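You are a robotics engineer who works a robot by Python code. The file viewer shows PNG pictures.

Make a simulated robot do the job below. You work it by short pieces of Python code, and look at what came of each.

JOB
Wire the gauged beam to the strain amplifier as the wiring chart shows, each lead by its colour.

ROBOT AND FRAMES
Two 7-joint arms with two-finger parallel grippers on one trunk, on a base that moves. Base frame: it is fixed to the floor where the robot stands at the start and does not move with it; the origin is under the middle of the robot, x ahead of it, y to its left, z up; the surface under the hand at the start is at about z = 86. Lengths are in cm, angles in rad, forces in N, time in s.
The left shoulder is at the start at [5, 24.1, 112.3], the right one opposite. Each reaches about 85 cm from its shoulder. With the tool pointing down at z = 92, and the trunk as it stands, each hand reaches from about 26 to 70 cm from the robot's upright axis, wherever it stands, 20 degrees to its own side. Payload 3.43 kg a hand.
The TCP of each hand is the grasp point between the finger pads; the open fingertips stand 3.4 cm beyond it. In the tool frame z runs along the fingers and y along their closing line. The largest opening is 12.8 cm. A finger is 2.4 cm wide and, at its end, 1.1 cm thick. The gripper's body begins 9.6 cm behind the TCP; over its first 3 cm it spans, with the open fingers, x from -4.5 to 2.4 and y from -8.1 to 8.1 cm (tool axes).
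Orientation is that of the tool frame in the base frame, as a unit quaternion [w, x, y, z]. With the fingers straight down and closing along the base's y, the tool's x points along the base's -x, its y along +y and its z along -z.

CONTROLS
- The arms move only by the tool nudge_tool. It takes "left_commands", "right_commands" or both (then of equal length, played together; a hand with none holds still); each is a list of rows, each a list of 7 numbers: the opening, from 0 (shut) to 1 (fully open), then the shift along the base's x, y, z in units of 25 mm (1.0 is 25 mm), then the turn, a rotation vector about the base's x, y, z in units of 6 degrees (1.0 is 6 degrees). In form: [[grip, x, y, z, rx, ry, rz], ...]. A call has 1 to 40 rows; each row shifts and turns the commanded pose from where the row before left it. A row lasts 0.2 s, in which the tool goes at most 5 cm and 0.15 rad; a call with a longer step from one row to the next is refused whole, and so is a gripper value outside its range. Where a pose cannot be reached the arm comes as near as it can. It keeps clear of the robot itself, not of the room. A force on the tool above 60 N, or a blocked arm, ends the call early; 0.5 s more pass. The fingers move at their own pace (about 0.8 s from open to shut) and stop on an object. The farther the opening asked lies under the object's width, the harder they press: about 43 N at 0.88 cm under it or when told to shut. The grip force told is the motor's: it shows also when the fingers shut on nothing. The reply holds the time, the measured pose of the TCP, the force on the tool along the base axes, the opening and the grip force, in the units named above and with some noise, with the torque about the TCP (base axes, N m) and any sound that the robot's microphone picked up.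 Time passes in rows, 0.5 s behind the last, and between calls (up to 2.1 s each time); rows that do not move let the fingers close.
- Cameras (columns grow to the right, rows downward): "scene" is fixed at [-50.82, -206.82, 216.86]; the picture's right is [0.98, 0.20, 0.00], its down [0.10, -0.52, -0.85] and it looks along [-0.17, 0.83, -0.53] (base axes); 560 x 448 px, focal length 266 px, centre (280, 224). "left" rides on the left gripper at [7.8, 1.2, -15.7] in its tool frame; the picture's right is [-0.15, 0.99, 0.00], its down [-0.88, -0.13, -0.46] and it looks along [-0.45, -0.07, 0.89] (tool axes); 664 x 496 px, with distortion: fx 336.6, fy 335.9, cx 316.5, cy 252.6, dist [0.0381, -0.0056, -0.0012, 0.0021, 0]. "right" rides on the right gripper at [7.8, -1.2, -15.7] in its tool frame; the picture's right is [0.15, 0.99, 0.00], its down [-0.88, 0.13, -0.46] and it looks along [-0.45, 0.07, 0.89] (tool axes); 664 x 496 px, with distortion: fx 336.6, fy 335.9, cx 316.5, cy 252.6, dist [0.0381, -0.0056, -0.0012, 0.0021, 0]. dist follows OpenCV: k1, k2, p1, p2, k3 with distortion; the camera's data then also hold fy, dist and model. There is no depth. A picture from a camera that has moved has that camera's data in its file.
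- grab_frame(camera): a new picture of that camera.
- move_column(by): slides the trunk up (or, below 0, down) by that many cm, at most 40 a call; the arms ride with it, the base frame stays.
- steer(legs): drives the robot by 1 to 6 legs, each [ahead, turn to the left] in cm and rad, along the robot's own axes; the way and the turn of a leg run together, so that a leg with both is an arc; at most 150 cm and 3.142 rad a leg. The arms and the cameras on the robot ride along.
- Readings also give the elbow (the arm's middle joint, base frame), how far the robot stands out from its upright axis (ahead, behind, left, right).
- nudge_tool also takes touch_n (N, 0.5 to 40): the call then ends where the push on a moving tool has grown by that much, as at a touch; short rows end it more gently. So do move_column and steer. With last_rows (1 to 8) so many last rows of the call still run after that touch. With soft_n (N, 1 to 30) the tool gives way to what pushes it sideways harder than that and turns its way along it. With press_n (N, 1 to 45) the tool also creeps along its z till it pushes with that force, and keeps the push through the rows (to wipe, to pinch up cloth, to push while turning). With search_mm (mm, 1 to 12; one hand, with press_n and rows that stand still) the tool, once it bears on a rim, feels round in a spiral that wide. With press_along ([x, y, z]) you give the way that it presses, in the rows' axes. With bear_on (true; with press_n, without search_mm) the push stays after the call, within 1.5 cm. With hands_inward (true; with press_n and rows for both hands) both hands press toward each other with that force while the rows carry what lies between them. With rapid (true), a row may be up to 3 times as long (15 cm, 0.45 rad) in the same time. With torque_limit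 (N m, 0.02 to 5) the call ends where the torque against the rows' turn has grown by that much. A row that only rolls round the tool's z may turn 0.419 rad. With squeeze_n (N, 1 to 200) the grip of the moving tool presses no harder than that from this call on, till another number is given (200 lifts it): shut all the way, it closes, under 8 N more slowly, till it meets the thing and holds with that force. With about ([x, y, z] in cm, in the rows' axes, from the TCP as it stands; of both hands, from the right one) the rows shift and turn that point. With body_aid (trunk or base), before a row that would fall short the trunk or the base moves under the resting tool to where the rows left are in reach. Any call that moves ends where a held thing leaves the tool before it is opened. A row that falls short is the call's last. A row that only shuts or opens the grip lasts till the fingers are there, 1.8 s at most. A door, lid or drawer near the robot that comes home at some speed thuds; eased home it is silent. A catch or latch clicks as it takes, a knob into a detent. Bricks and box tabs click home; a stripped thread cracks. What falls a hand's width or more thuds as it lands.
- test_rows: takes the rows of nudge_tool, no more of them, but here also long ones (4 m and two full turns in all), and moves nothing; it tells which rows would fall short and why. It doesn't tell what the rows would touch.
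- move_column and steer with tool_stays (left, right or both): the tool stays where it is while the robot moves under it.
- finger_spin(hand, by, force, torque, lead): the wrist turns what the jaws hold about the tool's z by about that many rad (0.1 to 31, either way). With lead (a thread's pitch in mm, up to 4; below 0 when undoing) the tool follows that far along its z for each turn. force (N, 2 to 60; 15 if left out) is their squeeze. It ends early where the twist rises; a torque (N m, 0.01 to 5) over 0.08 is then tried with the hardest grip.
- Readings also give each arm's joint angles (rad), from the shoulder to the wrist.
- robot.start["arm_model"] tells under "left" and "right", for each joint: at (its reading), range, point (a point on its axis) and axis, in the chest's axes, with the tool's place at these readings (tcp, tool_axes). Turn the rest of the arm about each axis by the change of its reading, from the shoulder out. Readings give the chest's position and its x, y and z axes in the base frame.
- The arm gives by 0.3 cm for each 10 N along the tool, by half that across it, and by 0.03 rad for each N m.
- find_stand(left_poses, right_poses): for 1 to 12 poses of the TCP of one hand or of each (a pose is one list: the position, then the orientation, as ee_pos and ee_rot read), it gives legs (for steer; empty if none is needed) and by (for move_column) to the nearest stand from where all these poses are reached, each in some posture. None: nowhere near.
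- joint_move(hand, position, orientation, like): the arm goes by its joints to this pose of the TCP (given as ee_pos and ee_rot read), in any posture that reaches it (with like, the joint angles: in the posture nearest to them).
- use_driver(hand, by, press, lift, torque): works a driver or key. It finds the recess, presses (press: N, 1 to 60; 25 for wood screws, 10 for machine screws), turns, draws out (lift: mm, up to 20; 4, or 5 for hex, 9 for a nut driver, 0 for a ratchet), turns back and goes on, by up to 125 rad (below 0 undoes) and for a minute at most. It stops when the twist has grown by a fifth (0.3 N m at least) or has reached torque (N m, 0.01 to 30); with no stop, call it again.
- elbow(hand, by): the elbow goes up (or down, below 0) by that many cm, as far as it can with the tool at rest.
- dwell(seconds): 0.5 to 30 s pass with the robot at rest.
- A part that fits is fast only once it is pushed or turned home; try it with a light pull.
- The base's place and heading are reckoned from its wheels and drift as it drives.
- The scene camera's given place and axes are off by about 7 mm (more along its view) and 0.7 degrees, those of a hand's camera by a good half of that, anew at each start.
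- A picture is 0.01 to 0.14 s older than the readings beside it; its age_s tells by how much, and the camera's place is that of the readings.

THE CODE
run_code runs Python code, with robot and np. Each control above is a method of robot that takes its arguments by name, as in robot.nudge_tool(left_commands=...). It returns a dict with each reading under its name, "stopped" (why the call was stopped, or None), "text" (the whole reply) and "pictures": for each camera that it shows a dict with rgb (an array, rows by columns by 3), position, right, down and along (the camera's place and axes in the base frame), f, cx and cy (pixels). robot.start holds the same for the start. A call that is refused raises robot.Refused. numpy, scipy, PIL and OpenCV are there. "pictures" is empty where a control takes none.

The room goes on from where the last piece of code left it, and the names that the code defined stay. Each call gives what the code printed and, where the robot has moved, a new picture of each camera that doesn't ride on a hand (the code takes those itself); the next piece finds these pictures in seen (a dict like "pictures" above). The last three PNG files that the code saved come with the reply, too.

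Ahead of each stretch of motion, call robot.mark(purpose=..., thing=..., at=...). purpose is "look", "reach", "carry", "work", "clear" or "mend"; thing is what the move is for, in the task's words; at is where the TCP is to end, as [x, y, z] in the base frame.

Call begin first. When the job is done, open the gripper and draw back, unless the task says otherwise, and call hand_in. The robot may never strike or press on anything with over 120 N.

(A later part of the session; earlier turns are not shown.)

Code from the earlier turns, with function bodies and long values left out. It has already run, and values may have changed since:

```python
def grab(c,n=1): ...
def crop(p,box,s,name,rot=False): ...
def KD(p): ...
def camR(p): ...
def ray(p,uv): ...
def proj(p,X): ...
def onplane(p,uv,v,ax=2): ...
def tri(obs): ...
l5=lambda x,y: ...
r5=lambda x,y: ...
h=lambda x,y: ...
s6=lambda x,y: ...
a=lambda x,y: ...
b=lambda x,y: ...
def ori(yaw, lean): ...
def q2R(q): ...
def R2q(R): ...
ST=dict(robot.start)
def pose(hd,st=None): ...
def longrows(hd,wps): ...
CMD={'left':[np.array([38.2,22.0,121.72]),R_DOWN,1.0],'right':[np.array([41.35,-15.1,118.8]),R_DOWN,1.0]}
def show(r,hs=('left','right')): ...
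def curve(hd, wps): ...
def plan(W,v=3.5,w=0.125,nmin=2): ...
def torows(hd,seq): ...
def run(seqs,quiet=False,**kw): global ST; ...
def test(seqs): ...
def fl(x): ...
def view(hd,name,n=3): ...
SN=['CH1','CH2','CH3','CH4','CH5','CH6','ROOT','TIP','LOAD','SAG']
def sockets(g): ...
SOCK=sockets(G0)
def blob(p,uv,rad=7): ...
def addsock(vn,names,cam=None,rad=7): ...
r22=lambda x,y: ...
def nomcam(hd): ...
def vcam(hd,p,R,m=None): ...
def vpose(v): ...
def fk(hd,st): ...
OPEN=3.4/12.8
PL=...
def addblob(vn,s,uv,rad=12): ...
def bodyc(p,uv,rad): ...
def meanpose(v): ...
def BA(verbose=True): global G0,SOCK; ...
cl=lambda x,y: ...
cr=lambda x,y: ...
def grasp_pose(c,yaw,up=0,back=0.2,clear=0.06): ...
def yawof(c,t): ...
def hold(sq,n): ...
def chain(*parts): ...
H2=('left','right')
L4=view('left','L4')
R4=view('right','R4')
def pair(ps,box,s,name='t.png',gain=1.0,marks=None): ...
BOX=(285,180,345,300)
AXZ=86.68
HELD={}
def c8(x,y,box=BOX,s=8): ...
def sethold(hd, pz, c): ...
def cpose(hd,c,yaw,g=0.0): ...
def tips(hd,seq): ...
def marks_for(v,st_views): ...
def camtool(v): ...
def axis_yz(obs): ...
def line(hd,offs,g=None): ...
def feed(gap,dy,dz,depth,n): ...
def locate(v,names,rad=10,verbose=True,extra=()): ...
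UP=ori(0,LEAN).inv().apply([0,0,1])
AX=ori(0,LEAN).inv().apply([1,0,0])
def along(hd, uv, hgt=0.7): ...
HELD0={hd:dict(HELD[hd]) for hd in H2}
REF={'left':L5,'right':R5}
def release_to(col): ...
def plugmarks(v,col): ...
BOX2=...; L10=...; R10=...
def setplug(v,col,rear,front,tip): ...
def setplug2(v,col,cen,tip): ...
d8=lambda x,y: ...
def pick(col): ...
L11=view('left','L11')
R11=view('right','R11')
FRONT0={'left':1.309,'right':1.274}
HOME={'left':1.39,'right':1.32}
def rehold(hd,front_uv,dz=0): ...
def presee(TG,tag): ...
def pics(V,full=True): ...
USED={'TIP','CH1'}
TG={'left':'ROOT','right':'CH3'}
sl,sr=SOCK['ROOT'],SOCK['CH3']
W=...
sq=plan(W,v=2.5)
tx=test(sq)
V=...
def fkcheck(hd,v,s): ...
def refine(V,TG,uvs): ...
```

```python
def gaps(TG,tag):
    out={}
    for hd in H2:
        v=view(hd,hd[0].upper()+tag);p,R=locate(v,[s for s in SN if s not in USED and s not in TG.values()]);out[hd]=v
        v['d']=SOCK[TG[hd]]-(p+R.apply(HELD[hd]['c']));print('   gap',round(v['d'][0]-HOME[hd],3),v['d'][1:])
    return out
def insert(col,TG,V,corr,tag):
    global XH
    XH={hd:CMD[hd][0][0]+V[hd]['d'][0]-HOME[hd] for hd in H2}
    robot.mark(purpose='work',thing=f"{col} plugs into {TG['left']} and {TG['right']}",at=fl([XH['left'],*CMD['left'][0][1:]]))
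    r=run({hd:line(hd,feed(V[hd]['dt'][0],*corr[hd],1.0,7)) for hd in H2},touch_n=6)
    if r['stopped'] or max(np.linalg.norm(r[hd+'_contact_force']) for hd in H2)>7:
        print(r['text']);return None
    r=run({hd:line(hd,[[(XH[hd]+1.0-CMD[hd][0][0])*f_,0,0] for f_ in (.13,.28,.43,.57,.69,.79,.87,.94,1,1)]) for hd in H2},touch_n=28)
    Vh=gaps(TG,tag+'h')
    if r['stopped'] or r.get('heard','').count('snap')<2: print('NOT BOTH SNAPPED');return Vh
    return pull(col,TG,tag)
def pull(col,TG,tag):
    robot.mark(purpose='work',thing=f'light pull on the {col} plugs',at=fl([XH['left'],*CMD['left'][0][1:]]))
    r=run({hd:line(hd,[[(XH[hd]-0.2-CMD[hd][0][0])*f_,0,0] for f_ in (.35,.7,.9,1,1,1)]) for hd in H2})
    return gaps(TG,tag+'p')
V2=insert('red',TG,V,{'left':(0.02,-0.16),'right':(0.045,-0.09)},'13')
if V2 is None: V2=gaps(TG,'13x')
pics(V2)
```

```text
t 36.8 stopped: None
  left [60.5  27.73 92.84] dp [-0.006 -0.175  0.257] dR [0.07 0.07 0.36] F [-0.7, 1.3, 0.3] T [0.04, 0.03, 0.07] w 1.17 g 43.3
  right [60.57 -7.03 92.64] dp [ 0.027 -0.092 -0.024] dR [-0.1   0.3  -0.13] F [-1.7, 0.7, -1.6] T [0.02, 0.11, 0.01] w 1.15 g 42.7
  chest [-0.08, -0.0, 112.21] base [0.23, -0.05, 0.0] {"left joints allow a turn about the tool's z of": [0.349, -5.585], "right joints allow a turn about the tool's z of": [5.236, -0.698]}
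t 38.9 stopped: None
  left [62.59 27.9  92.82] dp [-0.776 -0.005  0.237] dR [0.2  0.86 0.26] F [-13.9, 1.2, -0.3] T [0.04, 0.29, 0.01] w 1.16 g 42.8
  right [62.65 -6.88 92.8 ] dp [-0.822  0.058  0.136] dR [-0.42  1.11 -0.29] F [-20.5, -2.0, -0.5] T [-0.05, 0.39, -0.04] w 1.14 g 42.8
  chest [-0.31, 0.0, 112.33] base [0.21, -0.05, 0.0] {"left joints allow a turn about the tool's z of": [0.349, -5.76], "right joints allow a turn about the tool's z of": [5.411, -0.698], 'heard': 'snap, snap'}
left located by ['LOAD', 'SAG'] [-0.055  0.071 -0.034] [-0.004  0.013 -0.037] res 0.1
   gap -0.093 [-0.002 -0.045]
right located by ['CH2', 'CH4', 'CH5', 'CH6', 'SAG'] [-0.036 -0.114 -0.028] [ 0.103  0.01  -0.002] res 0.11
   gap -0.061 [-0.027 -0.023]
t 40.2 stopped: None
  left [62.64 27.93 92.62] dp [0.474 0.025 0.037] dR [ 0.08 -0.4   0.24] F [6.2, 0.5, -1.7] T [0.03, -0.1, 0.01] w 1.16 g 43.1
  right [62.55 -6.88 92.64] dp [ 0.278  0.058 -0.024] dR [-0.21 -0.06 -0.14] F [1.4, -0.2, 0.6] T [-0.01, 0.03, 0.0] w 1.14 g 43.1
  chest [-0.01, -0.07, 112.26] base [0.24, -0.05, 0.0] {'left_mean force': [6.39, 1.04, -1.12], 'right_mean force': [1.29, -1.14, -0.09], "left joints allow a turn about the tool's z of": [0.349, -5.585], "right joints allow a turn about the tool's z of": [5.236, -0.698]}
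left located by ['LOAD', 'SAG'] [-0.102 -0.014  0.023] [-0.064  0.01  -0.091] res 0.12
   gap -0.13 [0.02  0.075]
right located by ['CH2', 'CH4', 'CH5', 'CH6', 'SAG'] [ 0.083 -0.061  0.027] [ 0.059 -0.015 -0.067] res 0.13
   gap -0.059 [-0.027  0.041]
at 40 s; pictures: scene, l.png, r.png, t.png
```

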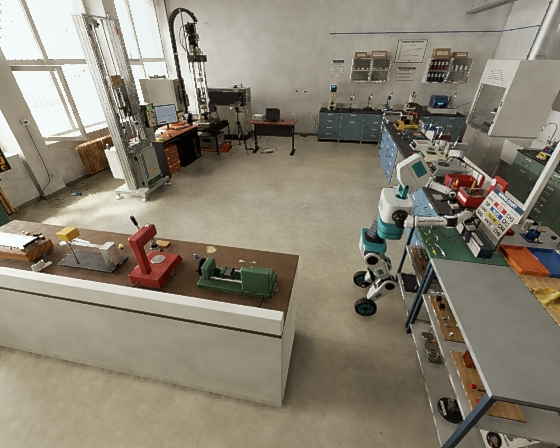

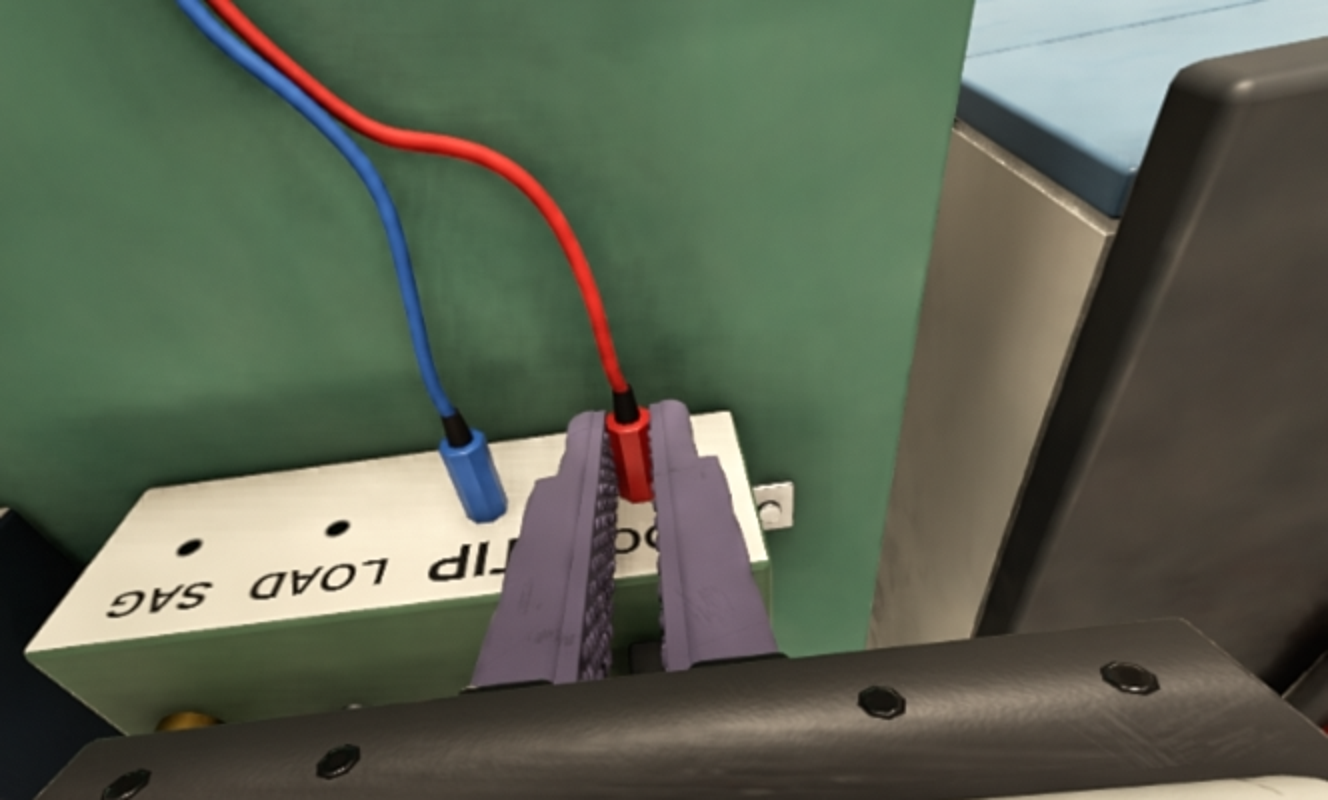

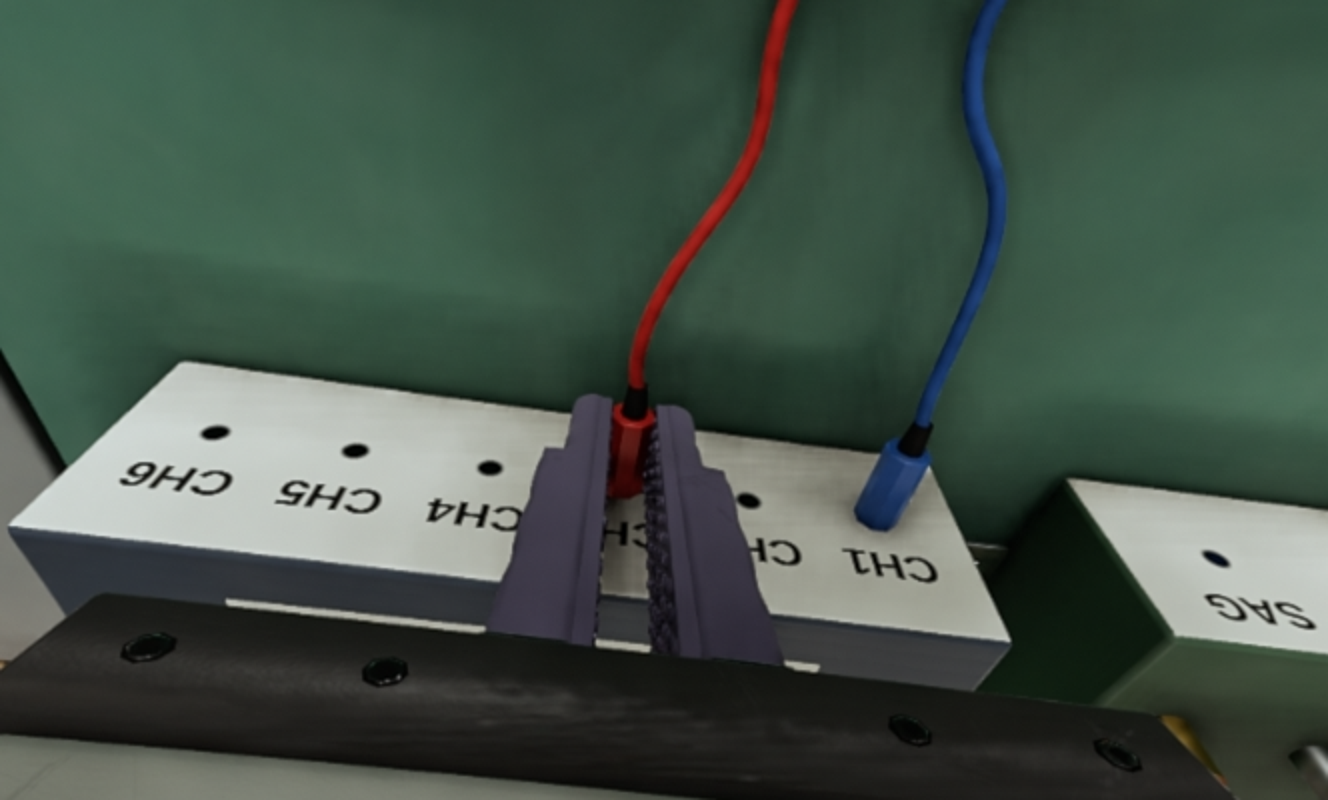

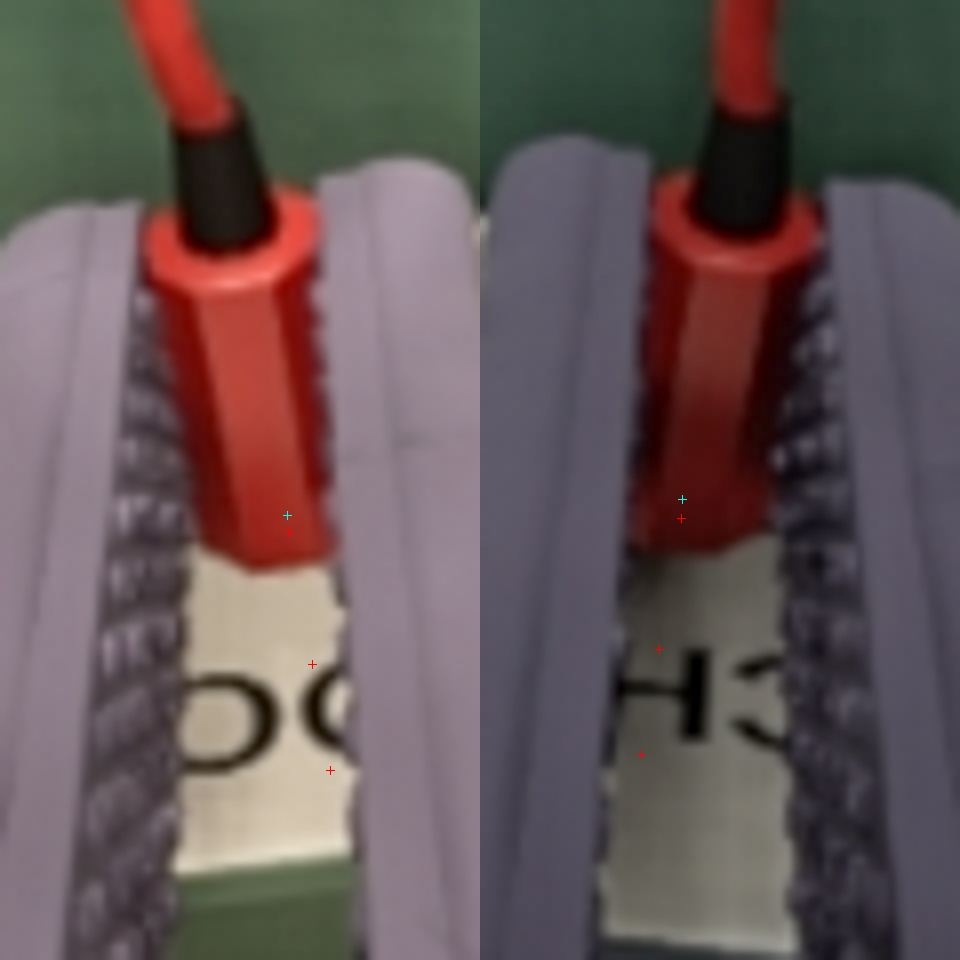

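```python
USED|={'ROOT','CH3'}
release_to('white')
L14=view('left','L14');R14=view('right','R14');locate(L14,[]);locate(R14,['CH5','CH6'],12)
pair([L14],(0,0,664,400),2,'l.png');pair([R14],(0,0,664,400),2,'r.png')
pair([L14,R14],BOX2,8,'t.png',1.0,[plugmarks(v,'white') for v in (L14,R14)])
```

```text
t 41.9 stopped: None
  left [62.66 27.92 92.62] dp [0.494 0.015 0.037] dR [ 0.08 -0.4   0.24] F [0.0, 0.2, -0.7] T [0.01, 0.0, 0.0] w 3.36 g 0.2
  right [62.51 -6.8  92.67] dp [0.238 0.138 0.006] dR [-0.14 -0.17  0.21] F [0.1, 0.1, 0.4] T [0.01, 0.02, -0.04] w 3.36 g 0.0
  chest [-0.04, -0.09, 112.24] base [0.23, -0.05, 0.0] {'left_mean force': [-0.39, 0.12, 0.18], 'right_mean force': [1.51, -0.38, -0.65], "left joints allow a turn about the tool's z of": [0.349, -5.585], "right joints allow a turn about the tool's z of": [5.236, -0.698]}
16 every row is in reach
t 45.5 stopped: None
  left [41.23 29.3  95.7 ] dp [ 0.048 -0.063  0.176] dR [-0.13 -0.14 -0.09] F [-0.8, 0.1, 0.1] T [0.05, -0.02, -0.04] w 3.36 g 0.1
  right [ 41.91 -21.93  95.76] dp [-0.076 -0.159  0.236] dR [-0.03 -0.04  0.24] F [-0.7, 0.1, 0.0] T [0.0, -0.02, -0.01] w 3.36 g 0.0
  chest [-0.04, -0.09, 112.25] base [0.23, -0.05, 0.0] {"left joints allow a turn about the tool's z of": [2.443, -3.665], "right joints allow a turn about the tool's z of": [3.491, -2.618]}
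left located by [] [0. 0. 0.] [0. 0. 0.] res None
right located by [] [0. 0. 0.] [0. 0. 0.] res None
at 45 s; pictures: scene, l.png, r.png, t.png
```

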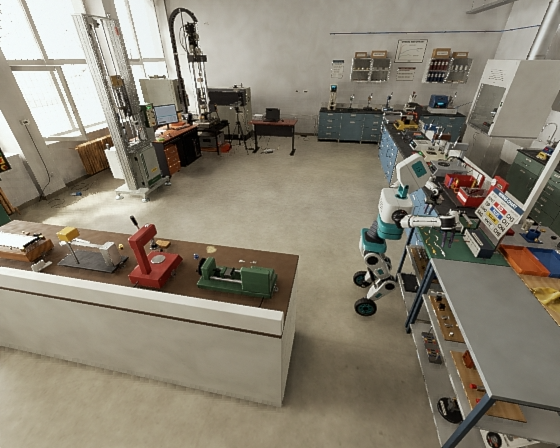

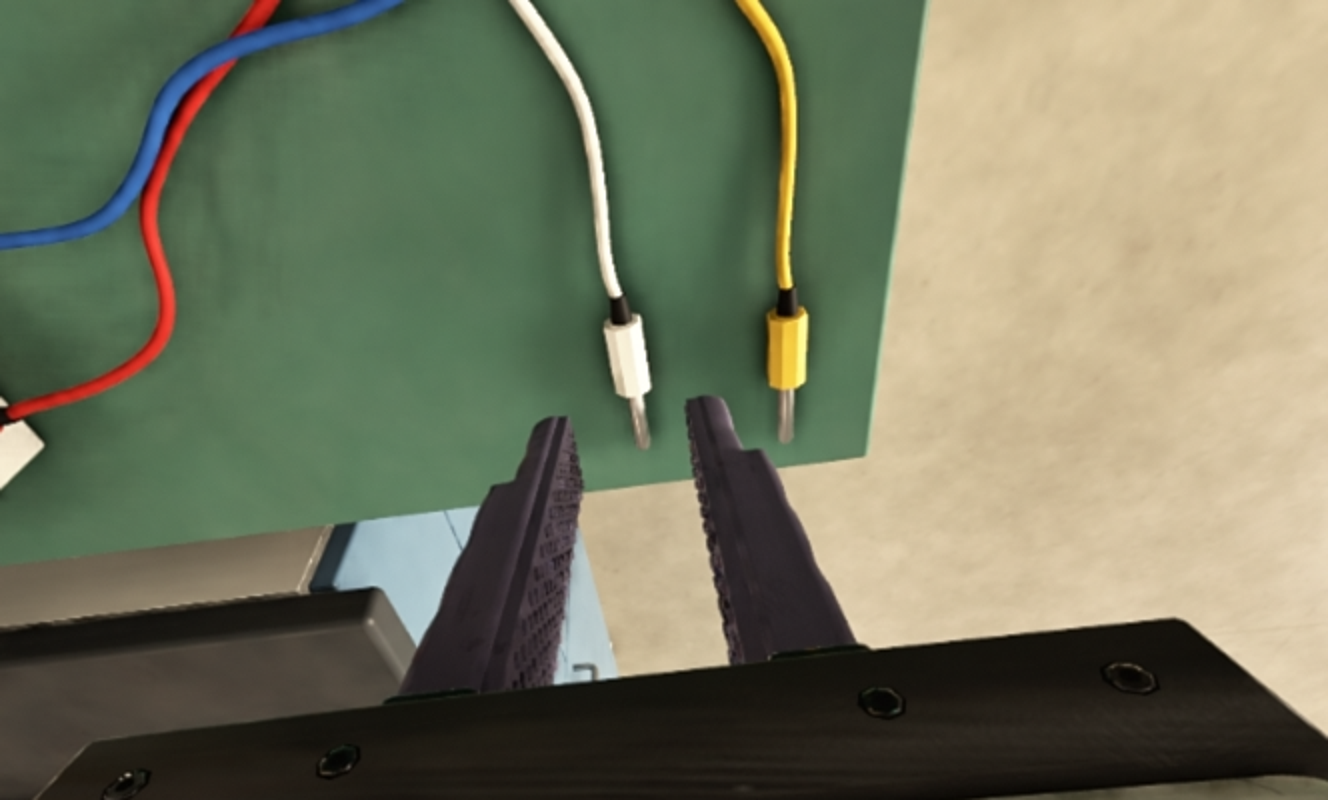

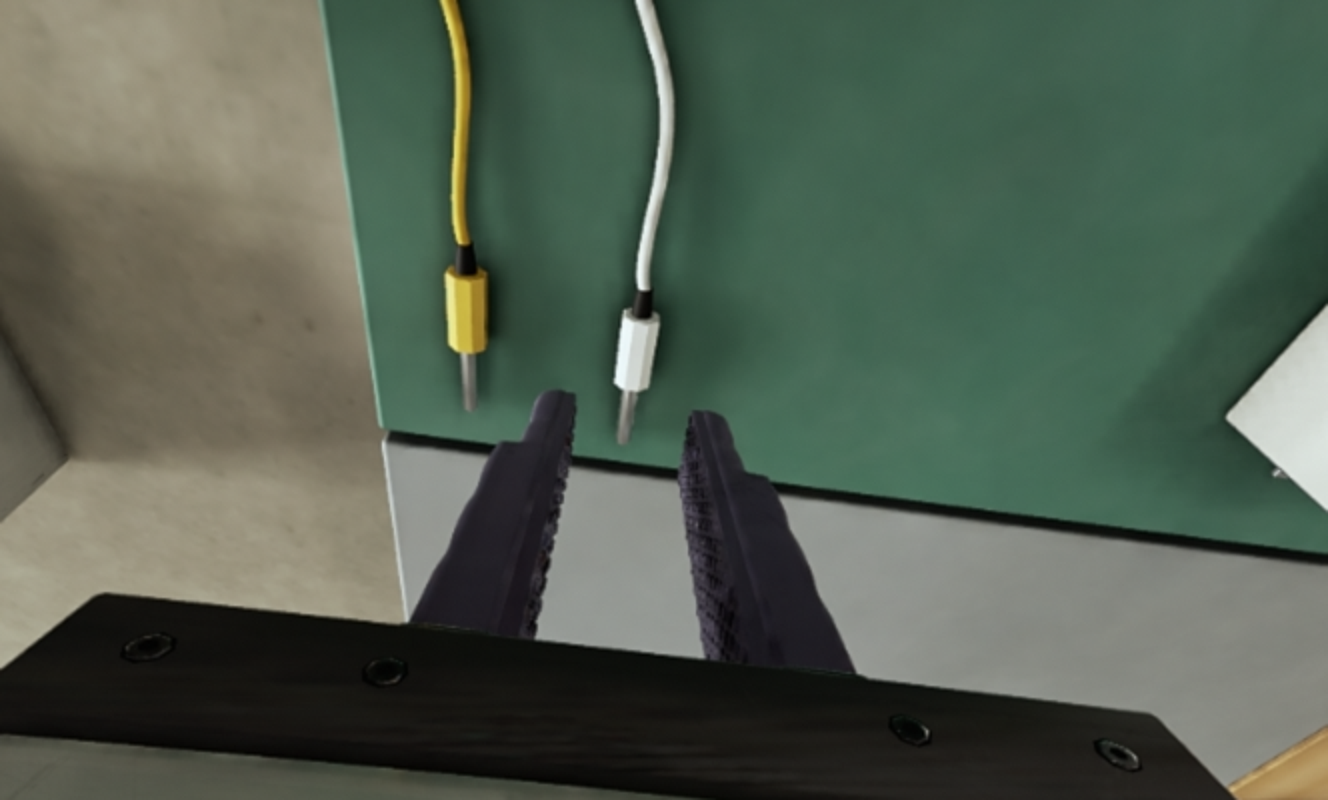

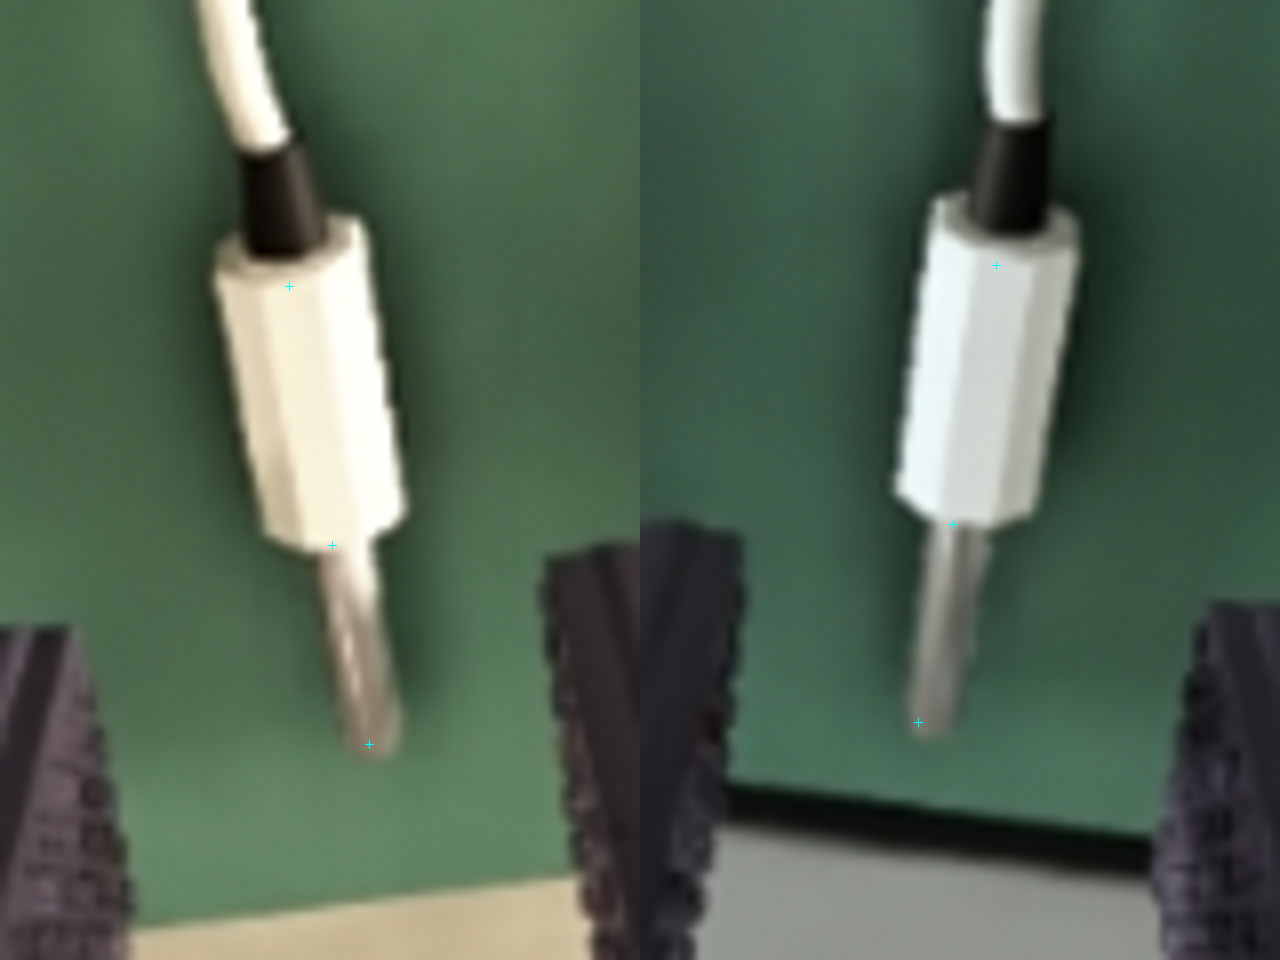

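```python
setplug(L14,'white',d8(288,280),d8(331,550),d8(375,750));setplug(R14,'white',d8(1006,254),d8(966,525),d8(931,730))
setplug2(L14,'yellow',h(787,348),h(786,439));setplug2(R14,'yellow',h(466,309),h(471,406))
TZ=85.83
pick('white')
L15=view('left','L15');R15=view('right','R15');print(locate(L15,[])[0],locate(R15,[])[0])
pair([L15,R15],BOX,8,'t.png',1.2)
```

```text
white left (array([41.171, 30.443]), 90.56484011659117) -> [41.185 30.433] 91.03811372158658 len 2.8040299774463215
white right (array([ 41.988, -22.851]), -89.90685057335374) -> [ 42.079 -22.786] -89.17844964333574 len 2.810580216439692
yellow left (array([35.282, 31.025]), 90.72557896107098) -> [35.28  31.055] 90.8213941085694
yellow right (array([ 35.664, -22.284]), -89.18006197813465) -> [ 35.749 -22.228] -88.66086780423247
t 47.3 stopped: None
  left [41.21 29.37 89.52] dp [0.006 0.017 0.036] dR [-0.05 -0.26 -0.34] F [-0.3, 0.1, -0.2] T [0.01, 0.03, -0.02] w 3.36 g 0.0
  right [ 42.14 -21.64  89.5 ] dp [0.076 0.066 0.016] dR [-0.03  0.   -0.17] F [0.7, -0.5, 3.0] T [0.01, 0.04, 0.0] w 3.36 g 0.0
  chest [-0.05, -0.09, 112.25] base [0.23, -0.05, 0.0] {"left joints allow a turn about the tool's z of": [2.443, -3.491], "right joints allow a turn about the tool's z of": [3.491, -2.618]}
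t 48.5 stopped: None
  left [41.17 29.39 89.52] dp [-0.034  0.037  0.036] dR [ 0.04 -0.21 -0.08] F [-0.1, -0.2, -0.3] T [0.01, -0.03, 0.05] w 1.17 g 42.9
  right [ 42.09 -21.6   89.52] dp [0.026 0.106 0.036] dR [-0.03  0.   -0.17] F [-0.4, 1.0, 3.2] T [-0.02, 0.05, 0.02] w 1.17 g 43.3
  chest [-0.07, -0.08, 112.25] base [0.23, -0.05, 0.0] {'left_mean force': [0.14, -0.06, -0.01], 'right_mean force': [-0.62, -0.19, 2.93], "left joints allow a turn about the tool's z of": [2.443, -3.491], "right joints allow a turn about the tool's z of": [3.491, -2.618]}
left located by [] [0. 0. 0.] [0. 0. 0.] res None
right located by [] [0. 0. 0.] [0. 0. 0.] res None
[41.152 29.416 89.55 ] [ 42.06  -21.664  89.572]
at 49 s; pictures: scene, t.png
```

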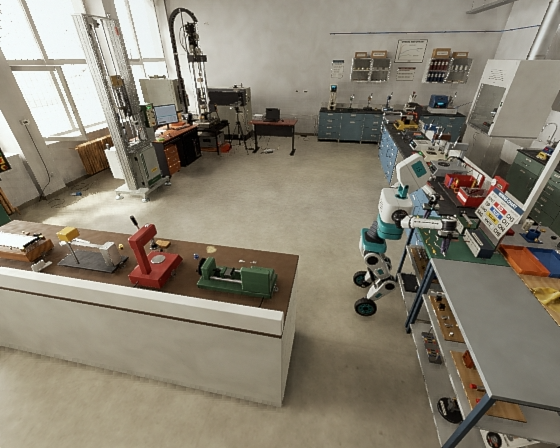

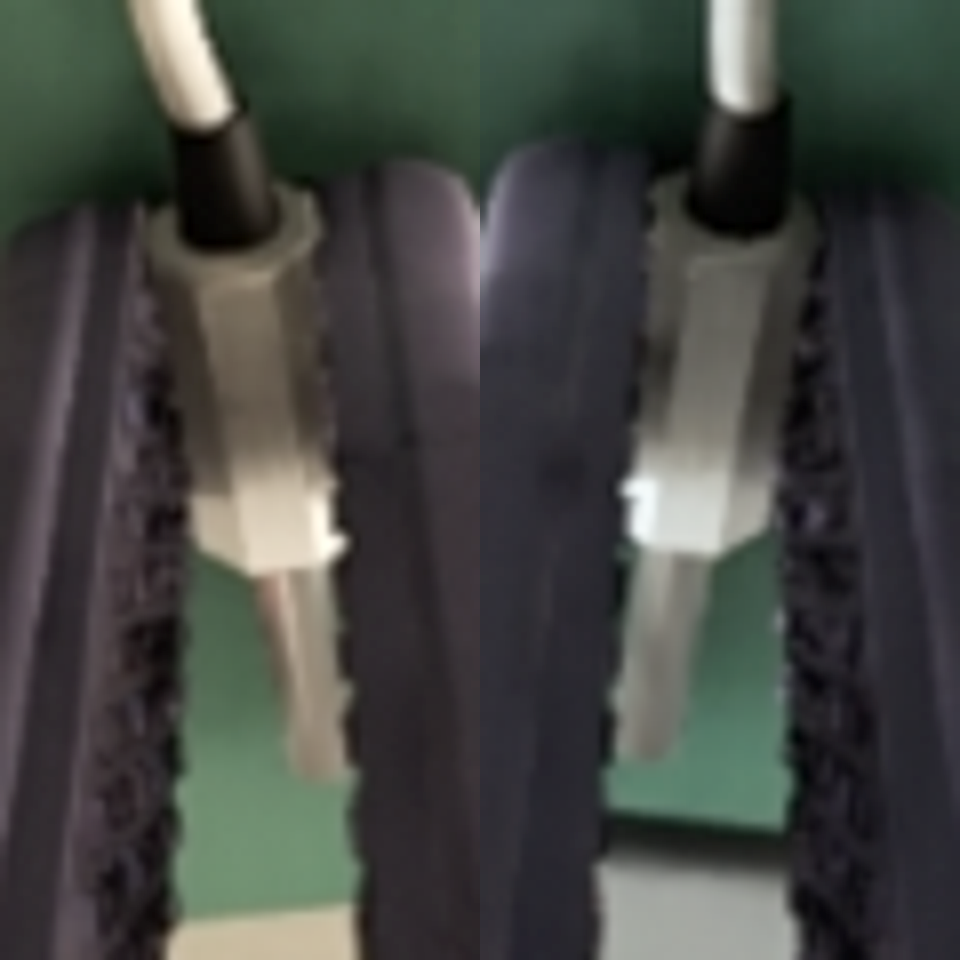

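```python
rehold('left',c8(283,570),-0.02);rehold('right',c8(690-480,553),0.015)
TG={'left':'SAG','right':'CH6'};sl,sr=SOCK['SAG'],SOCK['CH6']
W={'left':[cpose('left',[41.8,29.9,90.5],86),cpose('left',[49.5,21,93.2],48),cpose('left',[57.3,13.7,91.0],10),cpose('left',sl-[5.2,0,0.1],0)],
   'right':[cpose('right',[42.6,-22.6,90.0],-85),cpose('right',[49.5,-21,91.5],-48),cpose('right',[57.4,-19.7,90.2],-10),cpose('right',sr-[5.2,0,0.08],0)]}
sq=plan(W,v=2.5);print(len(sq['left']),tips('left',sq['left'])[:,0].max(),tips('right',sq['right'])[:,0].max())
tx=test(sq);print(tx)
if tx.startswith('every'):
    robot.mark(purpose='carry',thing='white lead to SAG and CH6',at=fl(sq['left'][-1][0]))
    r=run(sq);V=presee(TG,'16');pics(V)
```

```text
left shift along 0.10297903801601138 dy -0.054743314527431114
right shift along 0.23108231677197977 dy 0.0722255177658643
15 64.18564013237004 64.33333658869613
every row is in reach
t 52.0 stopped: None
  left [58.62 12.89 92.72] dp [-0.049  0.011  0.057] dR [ 0.01  0.05 -0.11] F [0.4, 0.0, -0.3] T [0.04, -0.04, -0.03] w 1.18 g 42.9
  right [ 58.81 -19.52  92.73] dp [0.093 0.085 0.056] dR [ 0.1  -0.06  0.13] F [-0.5, 0.9, 0.0] T [0.0, -0.01, 0.03] w 1.18 g 42.9
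  chest [0.06, -0.02, 112.13] base [0.23, -0.05, 0.0] {"left joints allow a turn about the tool's z of": [0.698, -5.236], "right joints allow a turn about the tool's z of": [5.236, -0.698]}
left located by ['CH2', 'LOAD'] [-0.024  0.006 -0.002] [-0.042  0.004  0.028] res 0.03
  socket - centre [5.255 0.057 0.116]  socket - tip [1.005 0.068 0.119]
right located by ['CH2', 'CH4'] [ 0.092 -0.052  0.012] [-0.001 -0.017 -0.105] res 0.05
  socket - centre [ 5.035 -0.058  0.015]  socket - tip [ 0.785 -0.056  0.011]
at 52 s; pictures: scene, l.png, r.png, t.png
```

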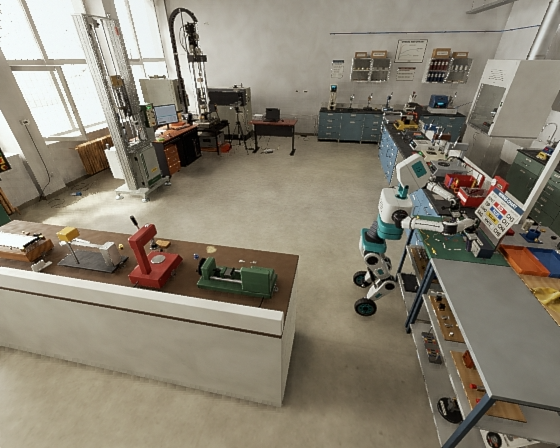

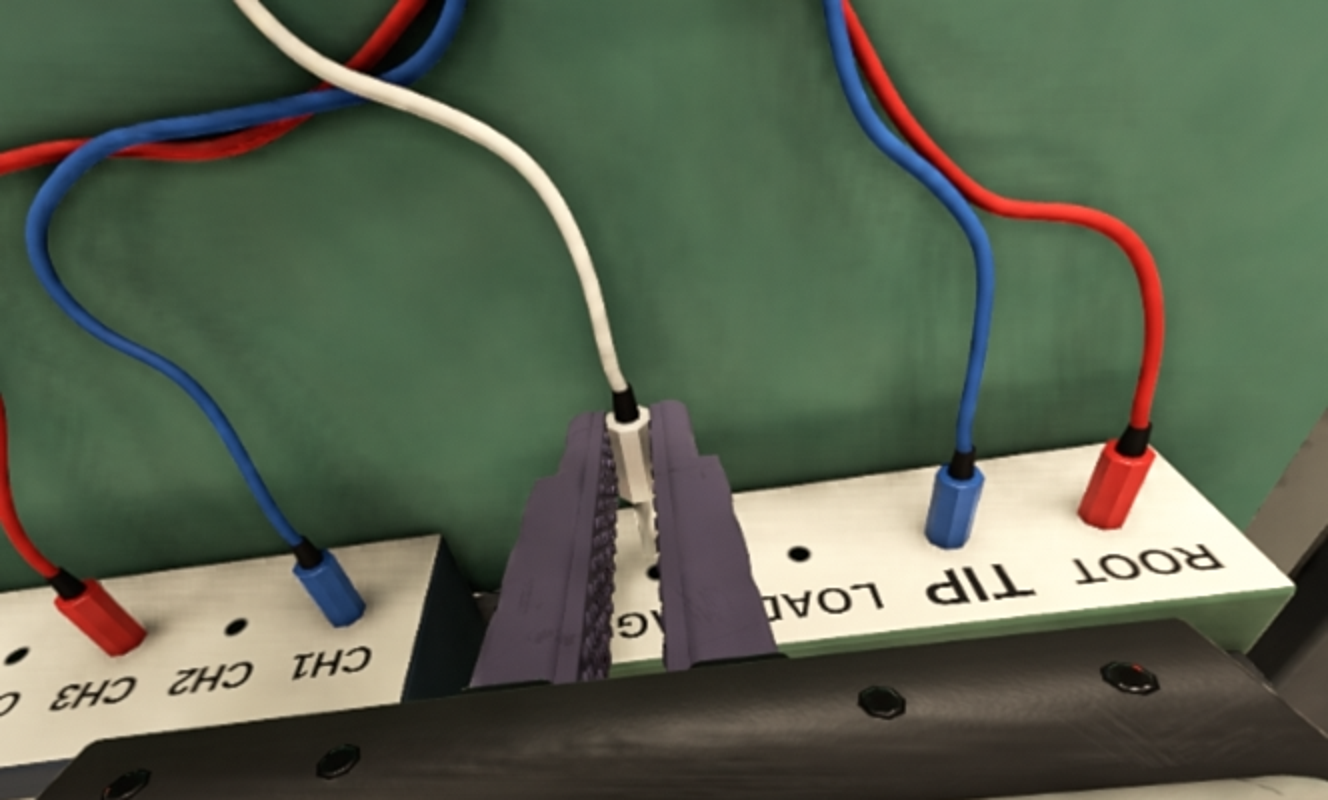

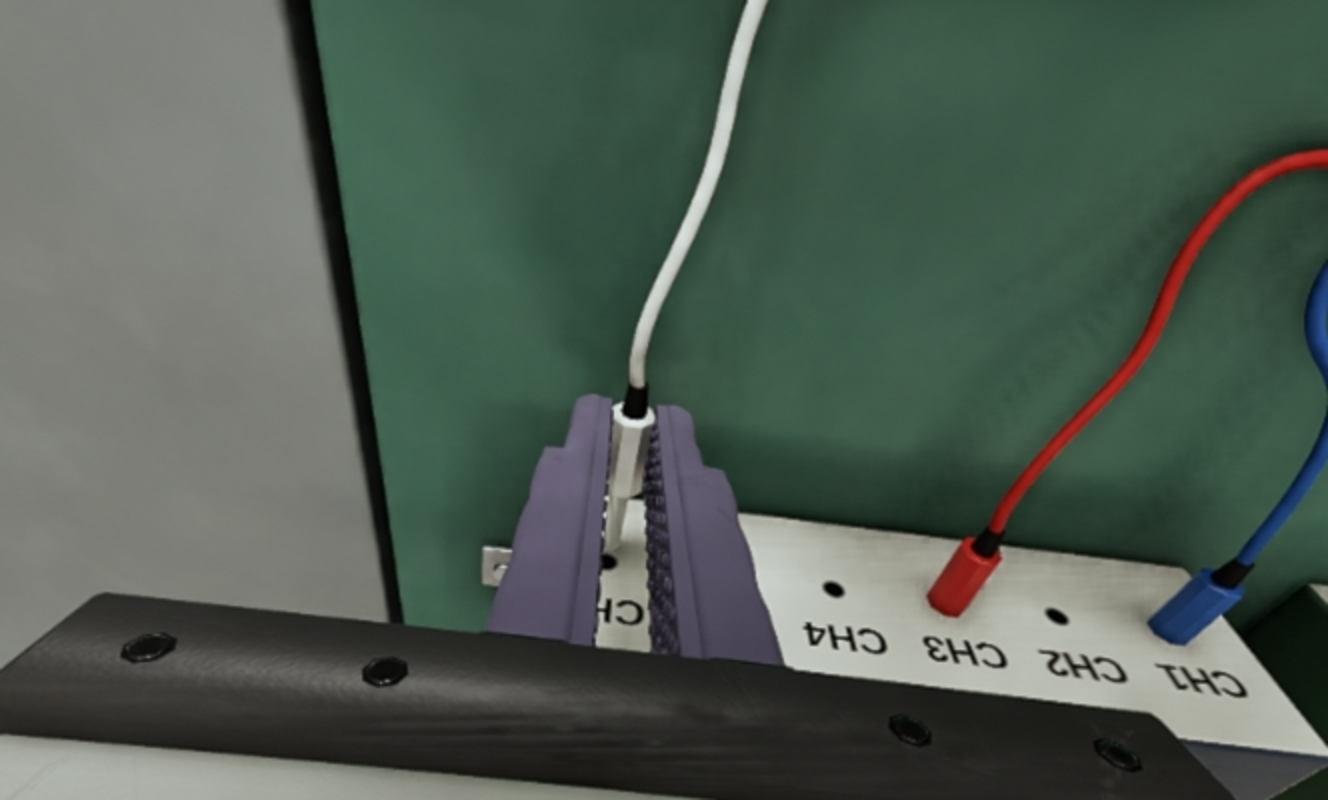

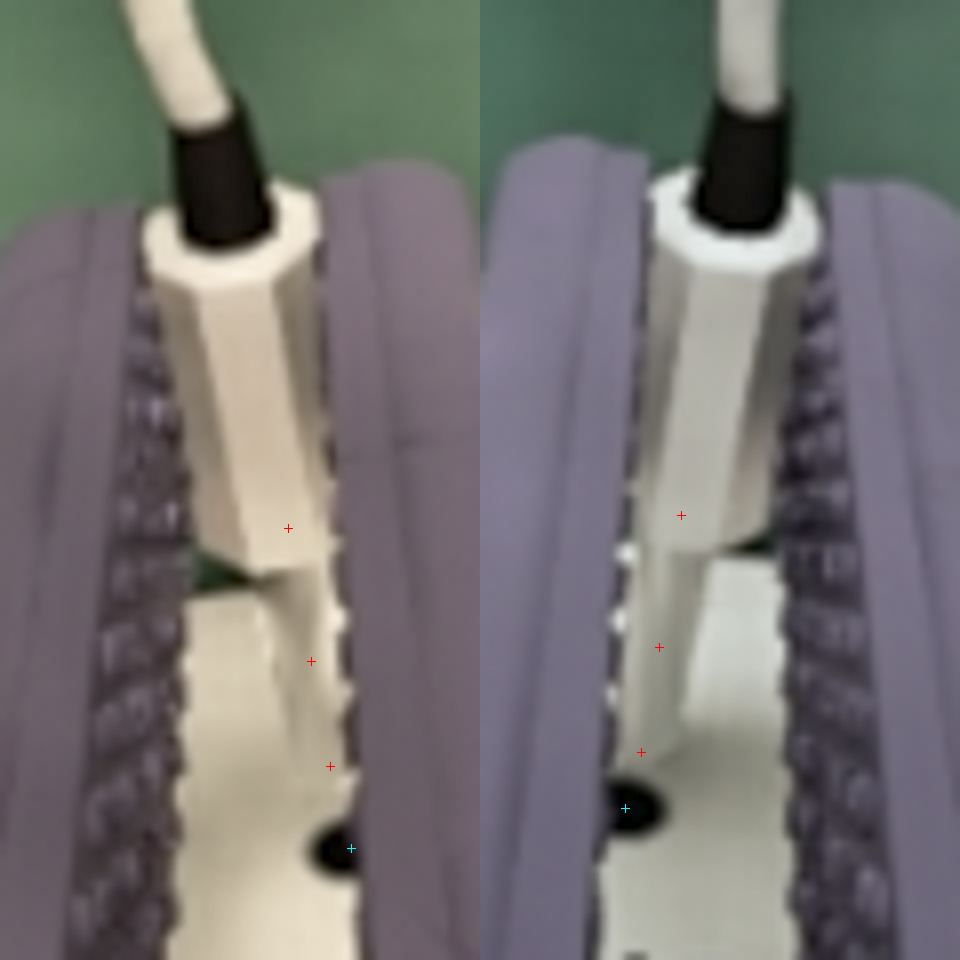

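```python
refine(V,TG,{'left':c8(350,849),'right':c8(625-480,808)})
HOME={'left':1.31,'right':1.28}
def pull(col,TG,tag):
    robot.mark(purpose='work',thing=f'light pull on the {col} plugs',at=fl([XH['left'],*CMD['left'][0][1:]]))
    comp={'left':0.058,'right':0.055}
    back={hd:min(1.35,(-ST[hd+'_contact_force'][0]+3)*comp[hd]) for hd in H2}
    r=run({hd:line(hd,[[-back[hd]*f_,0,0] for f_ in (.35,.7,.9,1,1,1)]) for hd in H2})
    return gaps(TG,tag+'p')
V2=insert('white',TG,V,{hd:tuple(V[hd]['dt'][1:]) for hd in H2},'17')
if V2 is None: V2=gaps(TG,'17x')
pics(V2)
```

```text
left located by ['SAG', 'CH2', 'LOAD'] [-0.022  0.016 -0.005] [-0.066  0.005  0.003] res 0.1
  socket - tip [1.002 0.062 0.121] readings-cmd [-0.049  0.011  0.057] [-0.038 -0.203 -0.095]
  fk: socket - tip [0.887 0.059 0.353]
right located by ['CH6', 'CH2', 'CH4'] [ 0.1   -0.047  0.006] [-0.001 -0.016 -0.099] res 0.04
  socket - tip [ 0.777 -0.062  0.017] readings-cmd [0.093 0.085 0.056] [0.12  0.233 0.101]
  fk: socket - tip [ 0.585 -0.231  0.108]
t 54.2 stopped: None
  left [60.58 12.86 92.84] dp [-0.091 -0.081  0.056] dR [ 0.13  0.3  -0.1 ] F [-1.8, -1.1, -2.6] T [-0.04, 0.23, -0.04] w 1.18 g 42.8
  right [ 60.55 -19.65  92.76] dp [0.056 0.017 0.069] dR [0.21 0.07 0.14] F [-0.9, 1.9, -0.4] T [0.05, 0.05, 0.1] w 1.17 g 43.0
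  chest [0.05, -0.01, 112.12] base [0.23, -0.05, 0.0] {"left joints allow a turn about the tool's z of": [0.698, -5.236], "right joints allow a turn about the tool's z of": [5.411, -0.524]}
t 56.5 stopped: None
  left [62.66 12.83 92.86] dp [-0.951 -0.111  0.076] dR [ 0.36  1.45 -0.07] F [-19.8, 1.2, -3.4] T [0.04, 0.43, 0.05] w 1.17 g 42.7
  right [ 62.6  -19.58  92.8 ] dp [-0.864  0.087  0.109] dR [-0.    0.86 -0.  ] F [-19.4, 0.4, 1.3] T [0.03, 0.27, 0.09] w 1.17 g 43.4
  chest [-0.16, -0.05, 112.25] base [0.21, -0.05, 0.0] {"left joints allow a turn about the tool's z of": [0.524, -5.411], "right joints allow a turn about the tool's z of": [5.585, -0.524], 'heard': 'snap, snap'}
left located by ['CH2', 'LOAD'] [-0.057  0.018 -0.007] [-0.056  0.01   0.051] res 0.04
   gap 0.001 [-0.026 -0.092]
right located by ['CH2', 'CH4', 'CH5'] [ 0.068 -0.094  0.051] [ 0.011 -0.017 -0.003] res 0.04
   gap 0.006 [-0.001 -0.087]
t 57.8 stopped: None
  left [62.56 13.04 92.76] dp [ 0.271  0.099 -0.024] dR [ 0.11 -0.06  0.01] F [4.7, -1.0, -3.4] T [0.01, -0.05, 0.0] w 1.17 g 43.3
  right [ 62.57 -19.5   92.77] dp [0.338 0.167 0.079] dR [ 0.11 -0.17  0.01] F [2.9, 1.9, -0.1] T [0.08, -0.02, 0.07] w 1.17 g 43.1
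  chest [0.12, 0.05, 112.28] base [0.24, -0.05, 0.0] {'left_mean force': [3.6, 0.06, -2.93], 'right_mean force': [2.93, 1.31, -0.74], "left joints allow a turn about the tool's z of": [0.698, -5.411], "right joints allow a turn about the tool's z of": [5.585, -0.524]}
left located by ['CH2', 'LOAD'] [ 0.063 -0.046 -0.016] [-0.024 -0.008  0.053] res 0.03
   gap 0.004 [-0.029 -0.018]
right located by ['CH2', 'CH4', 'CH5'] [ 0.083 -0.167  0.053] [ 0.026 -0.019 -0.017] res 0.08
   gap 0.037 [ 0.014 -0.064]
at 58 s; pictures: scene, l.png, r.png, t.png
```

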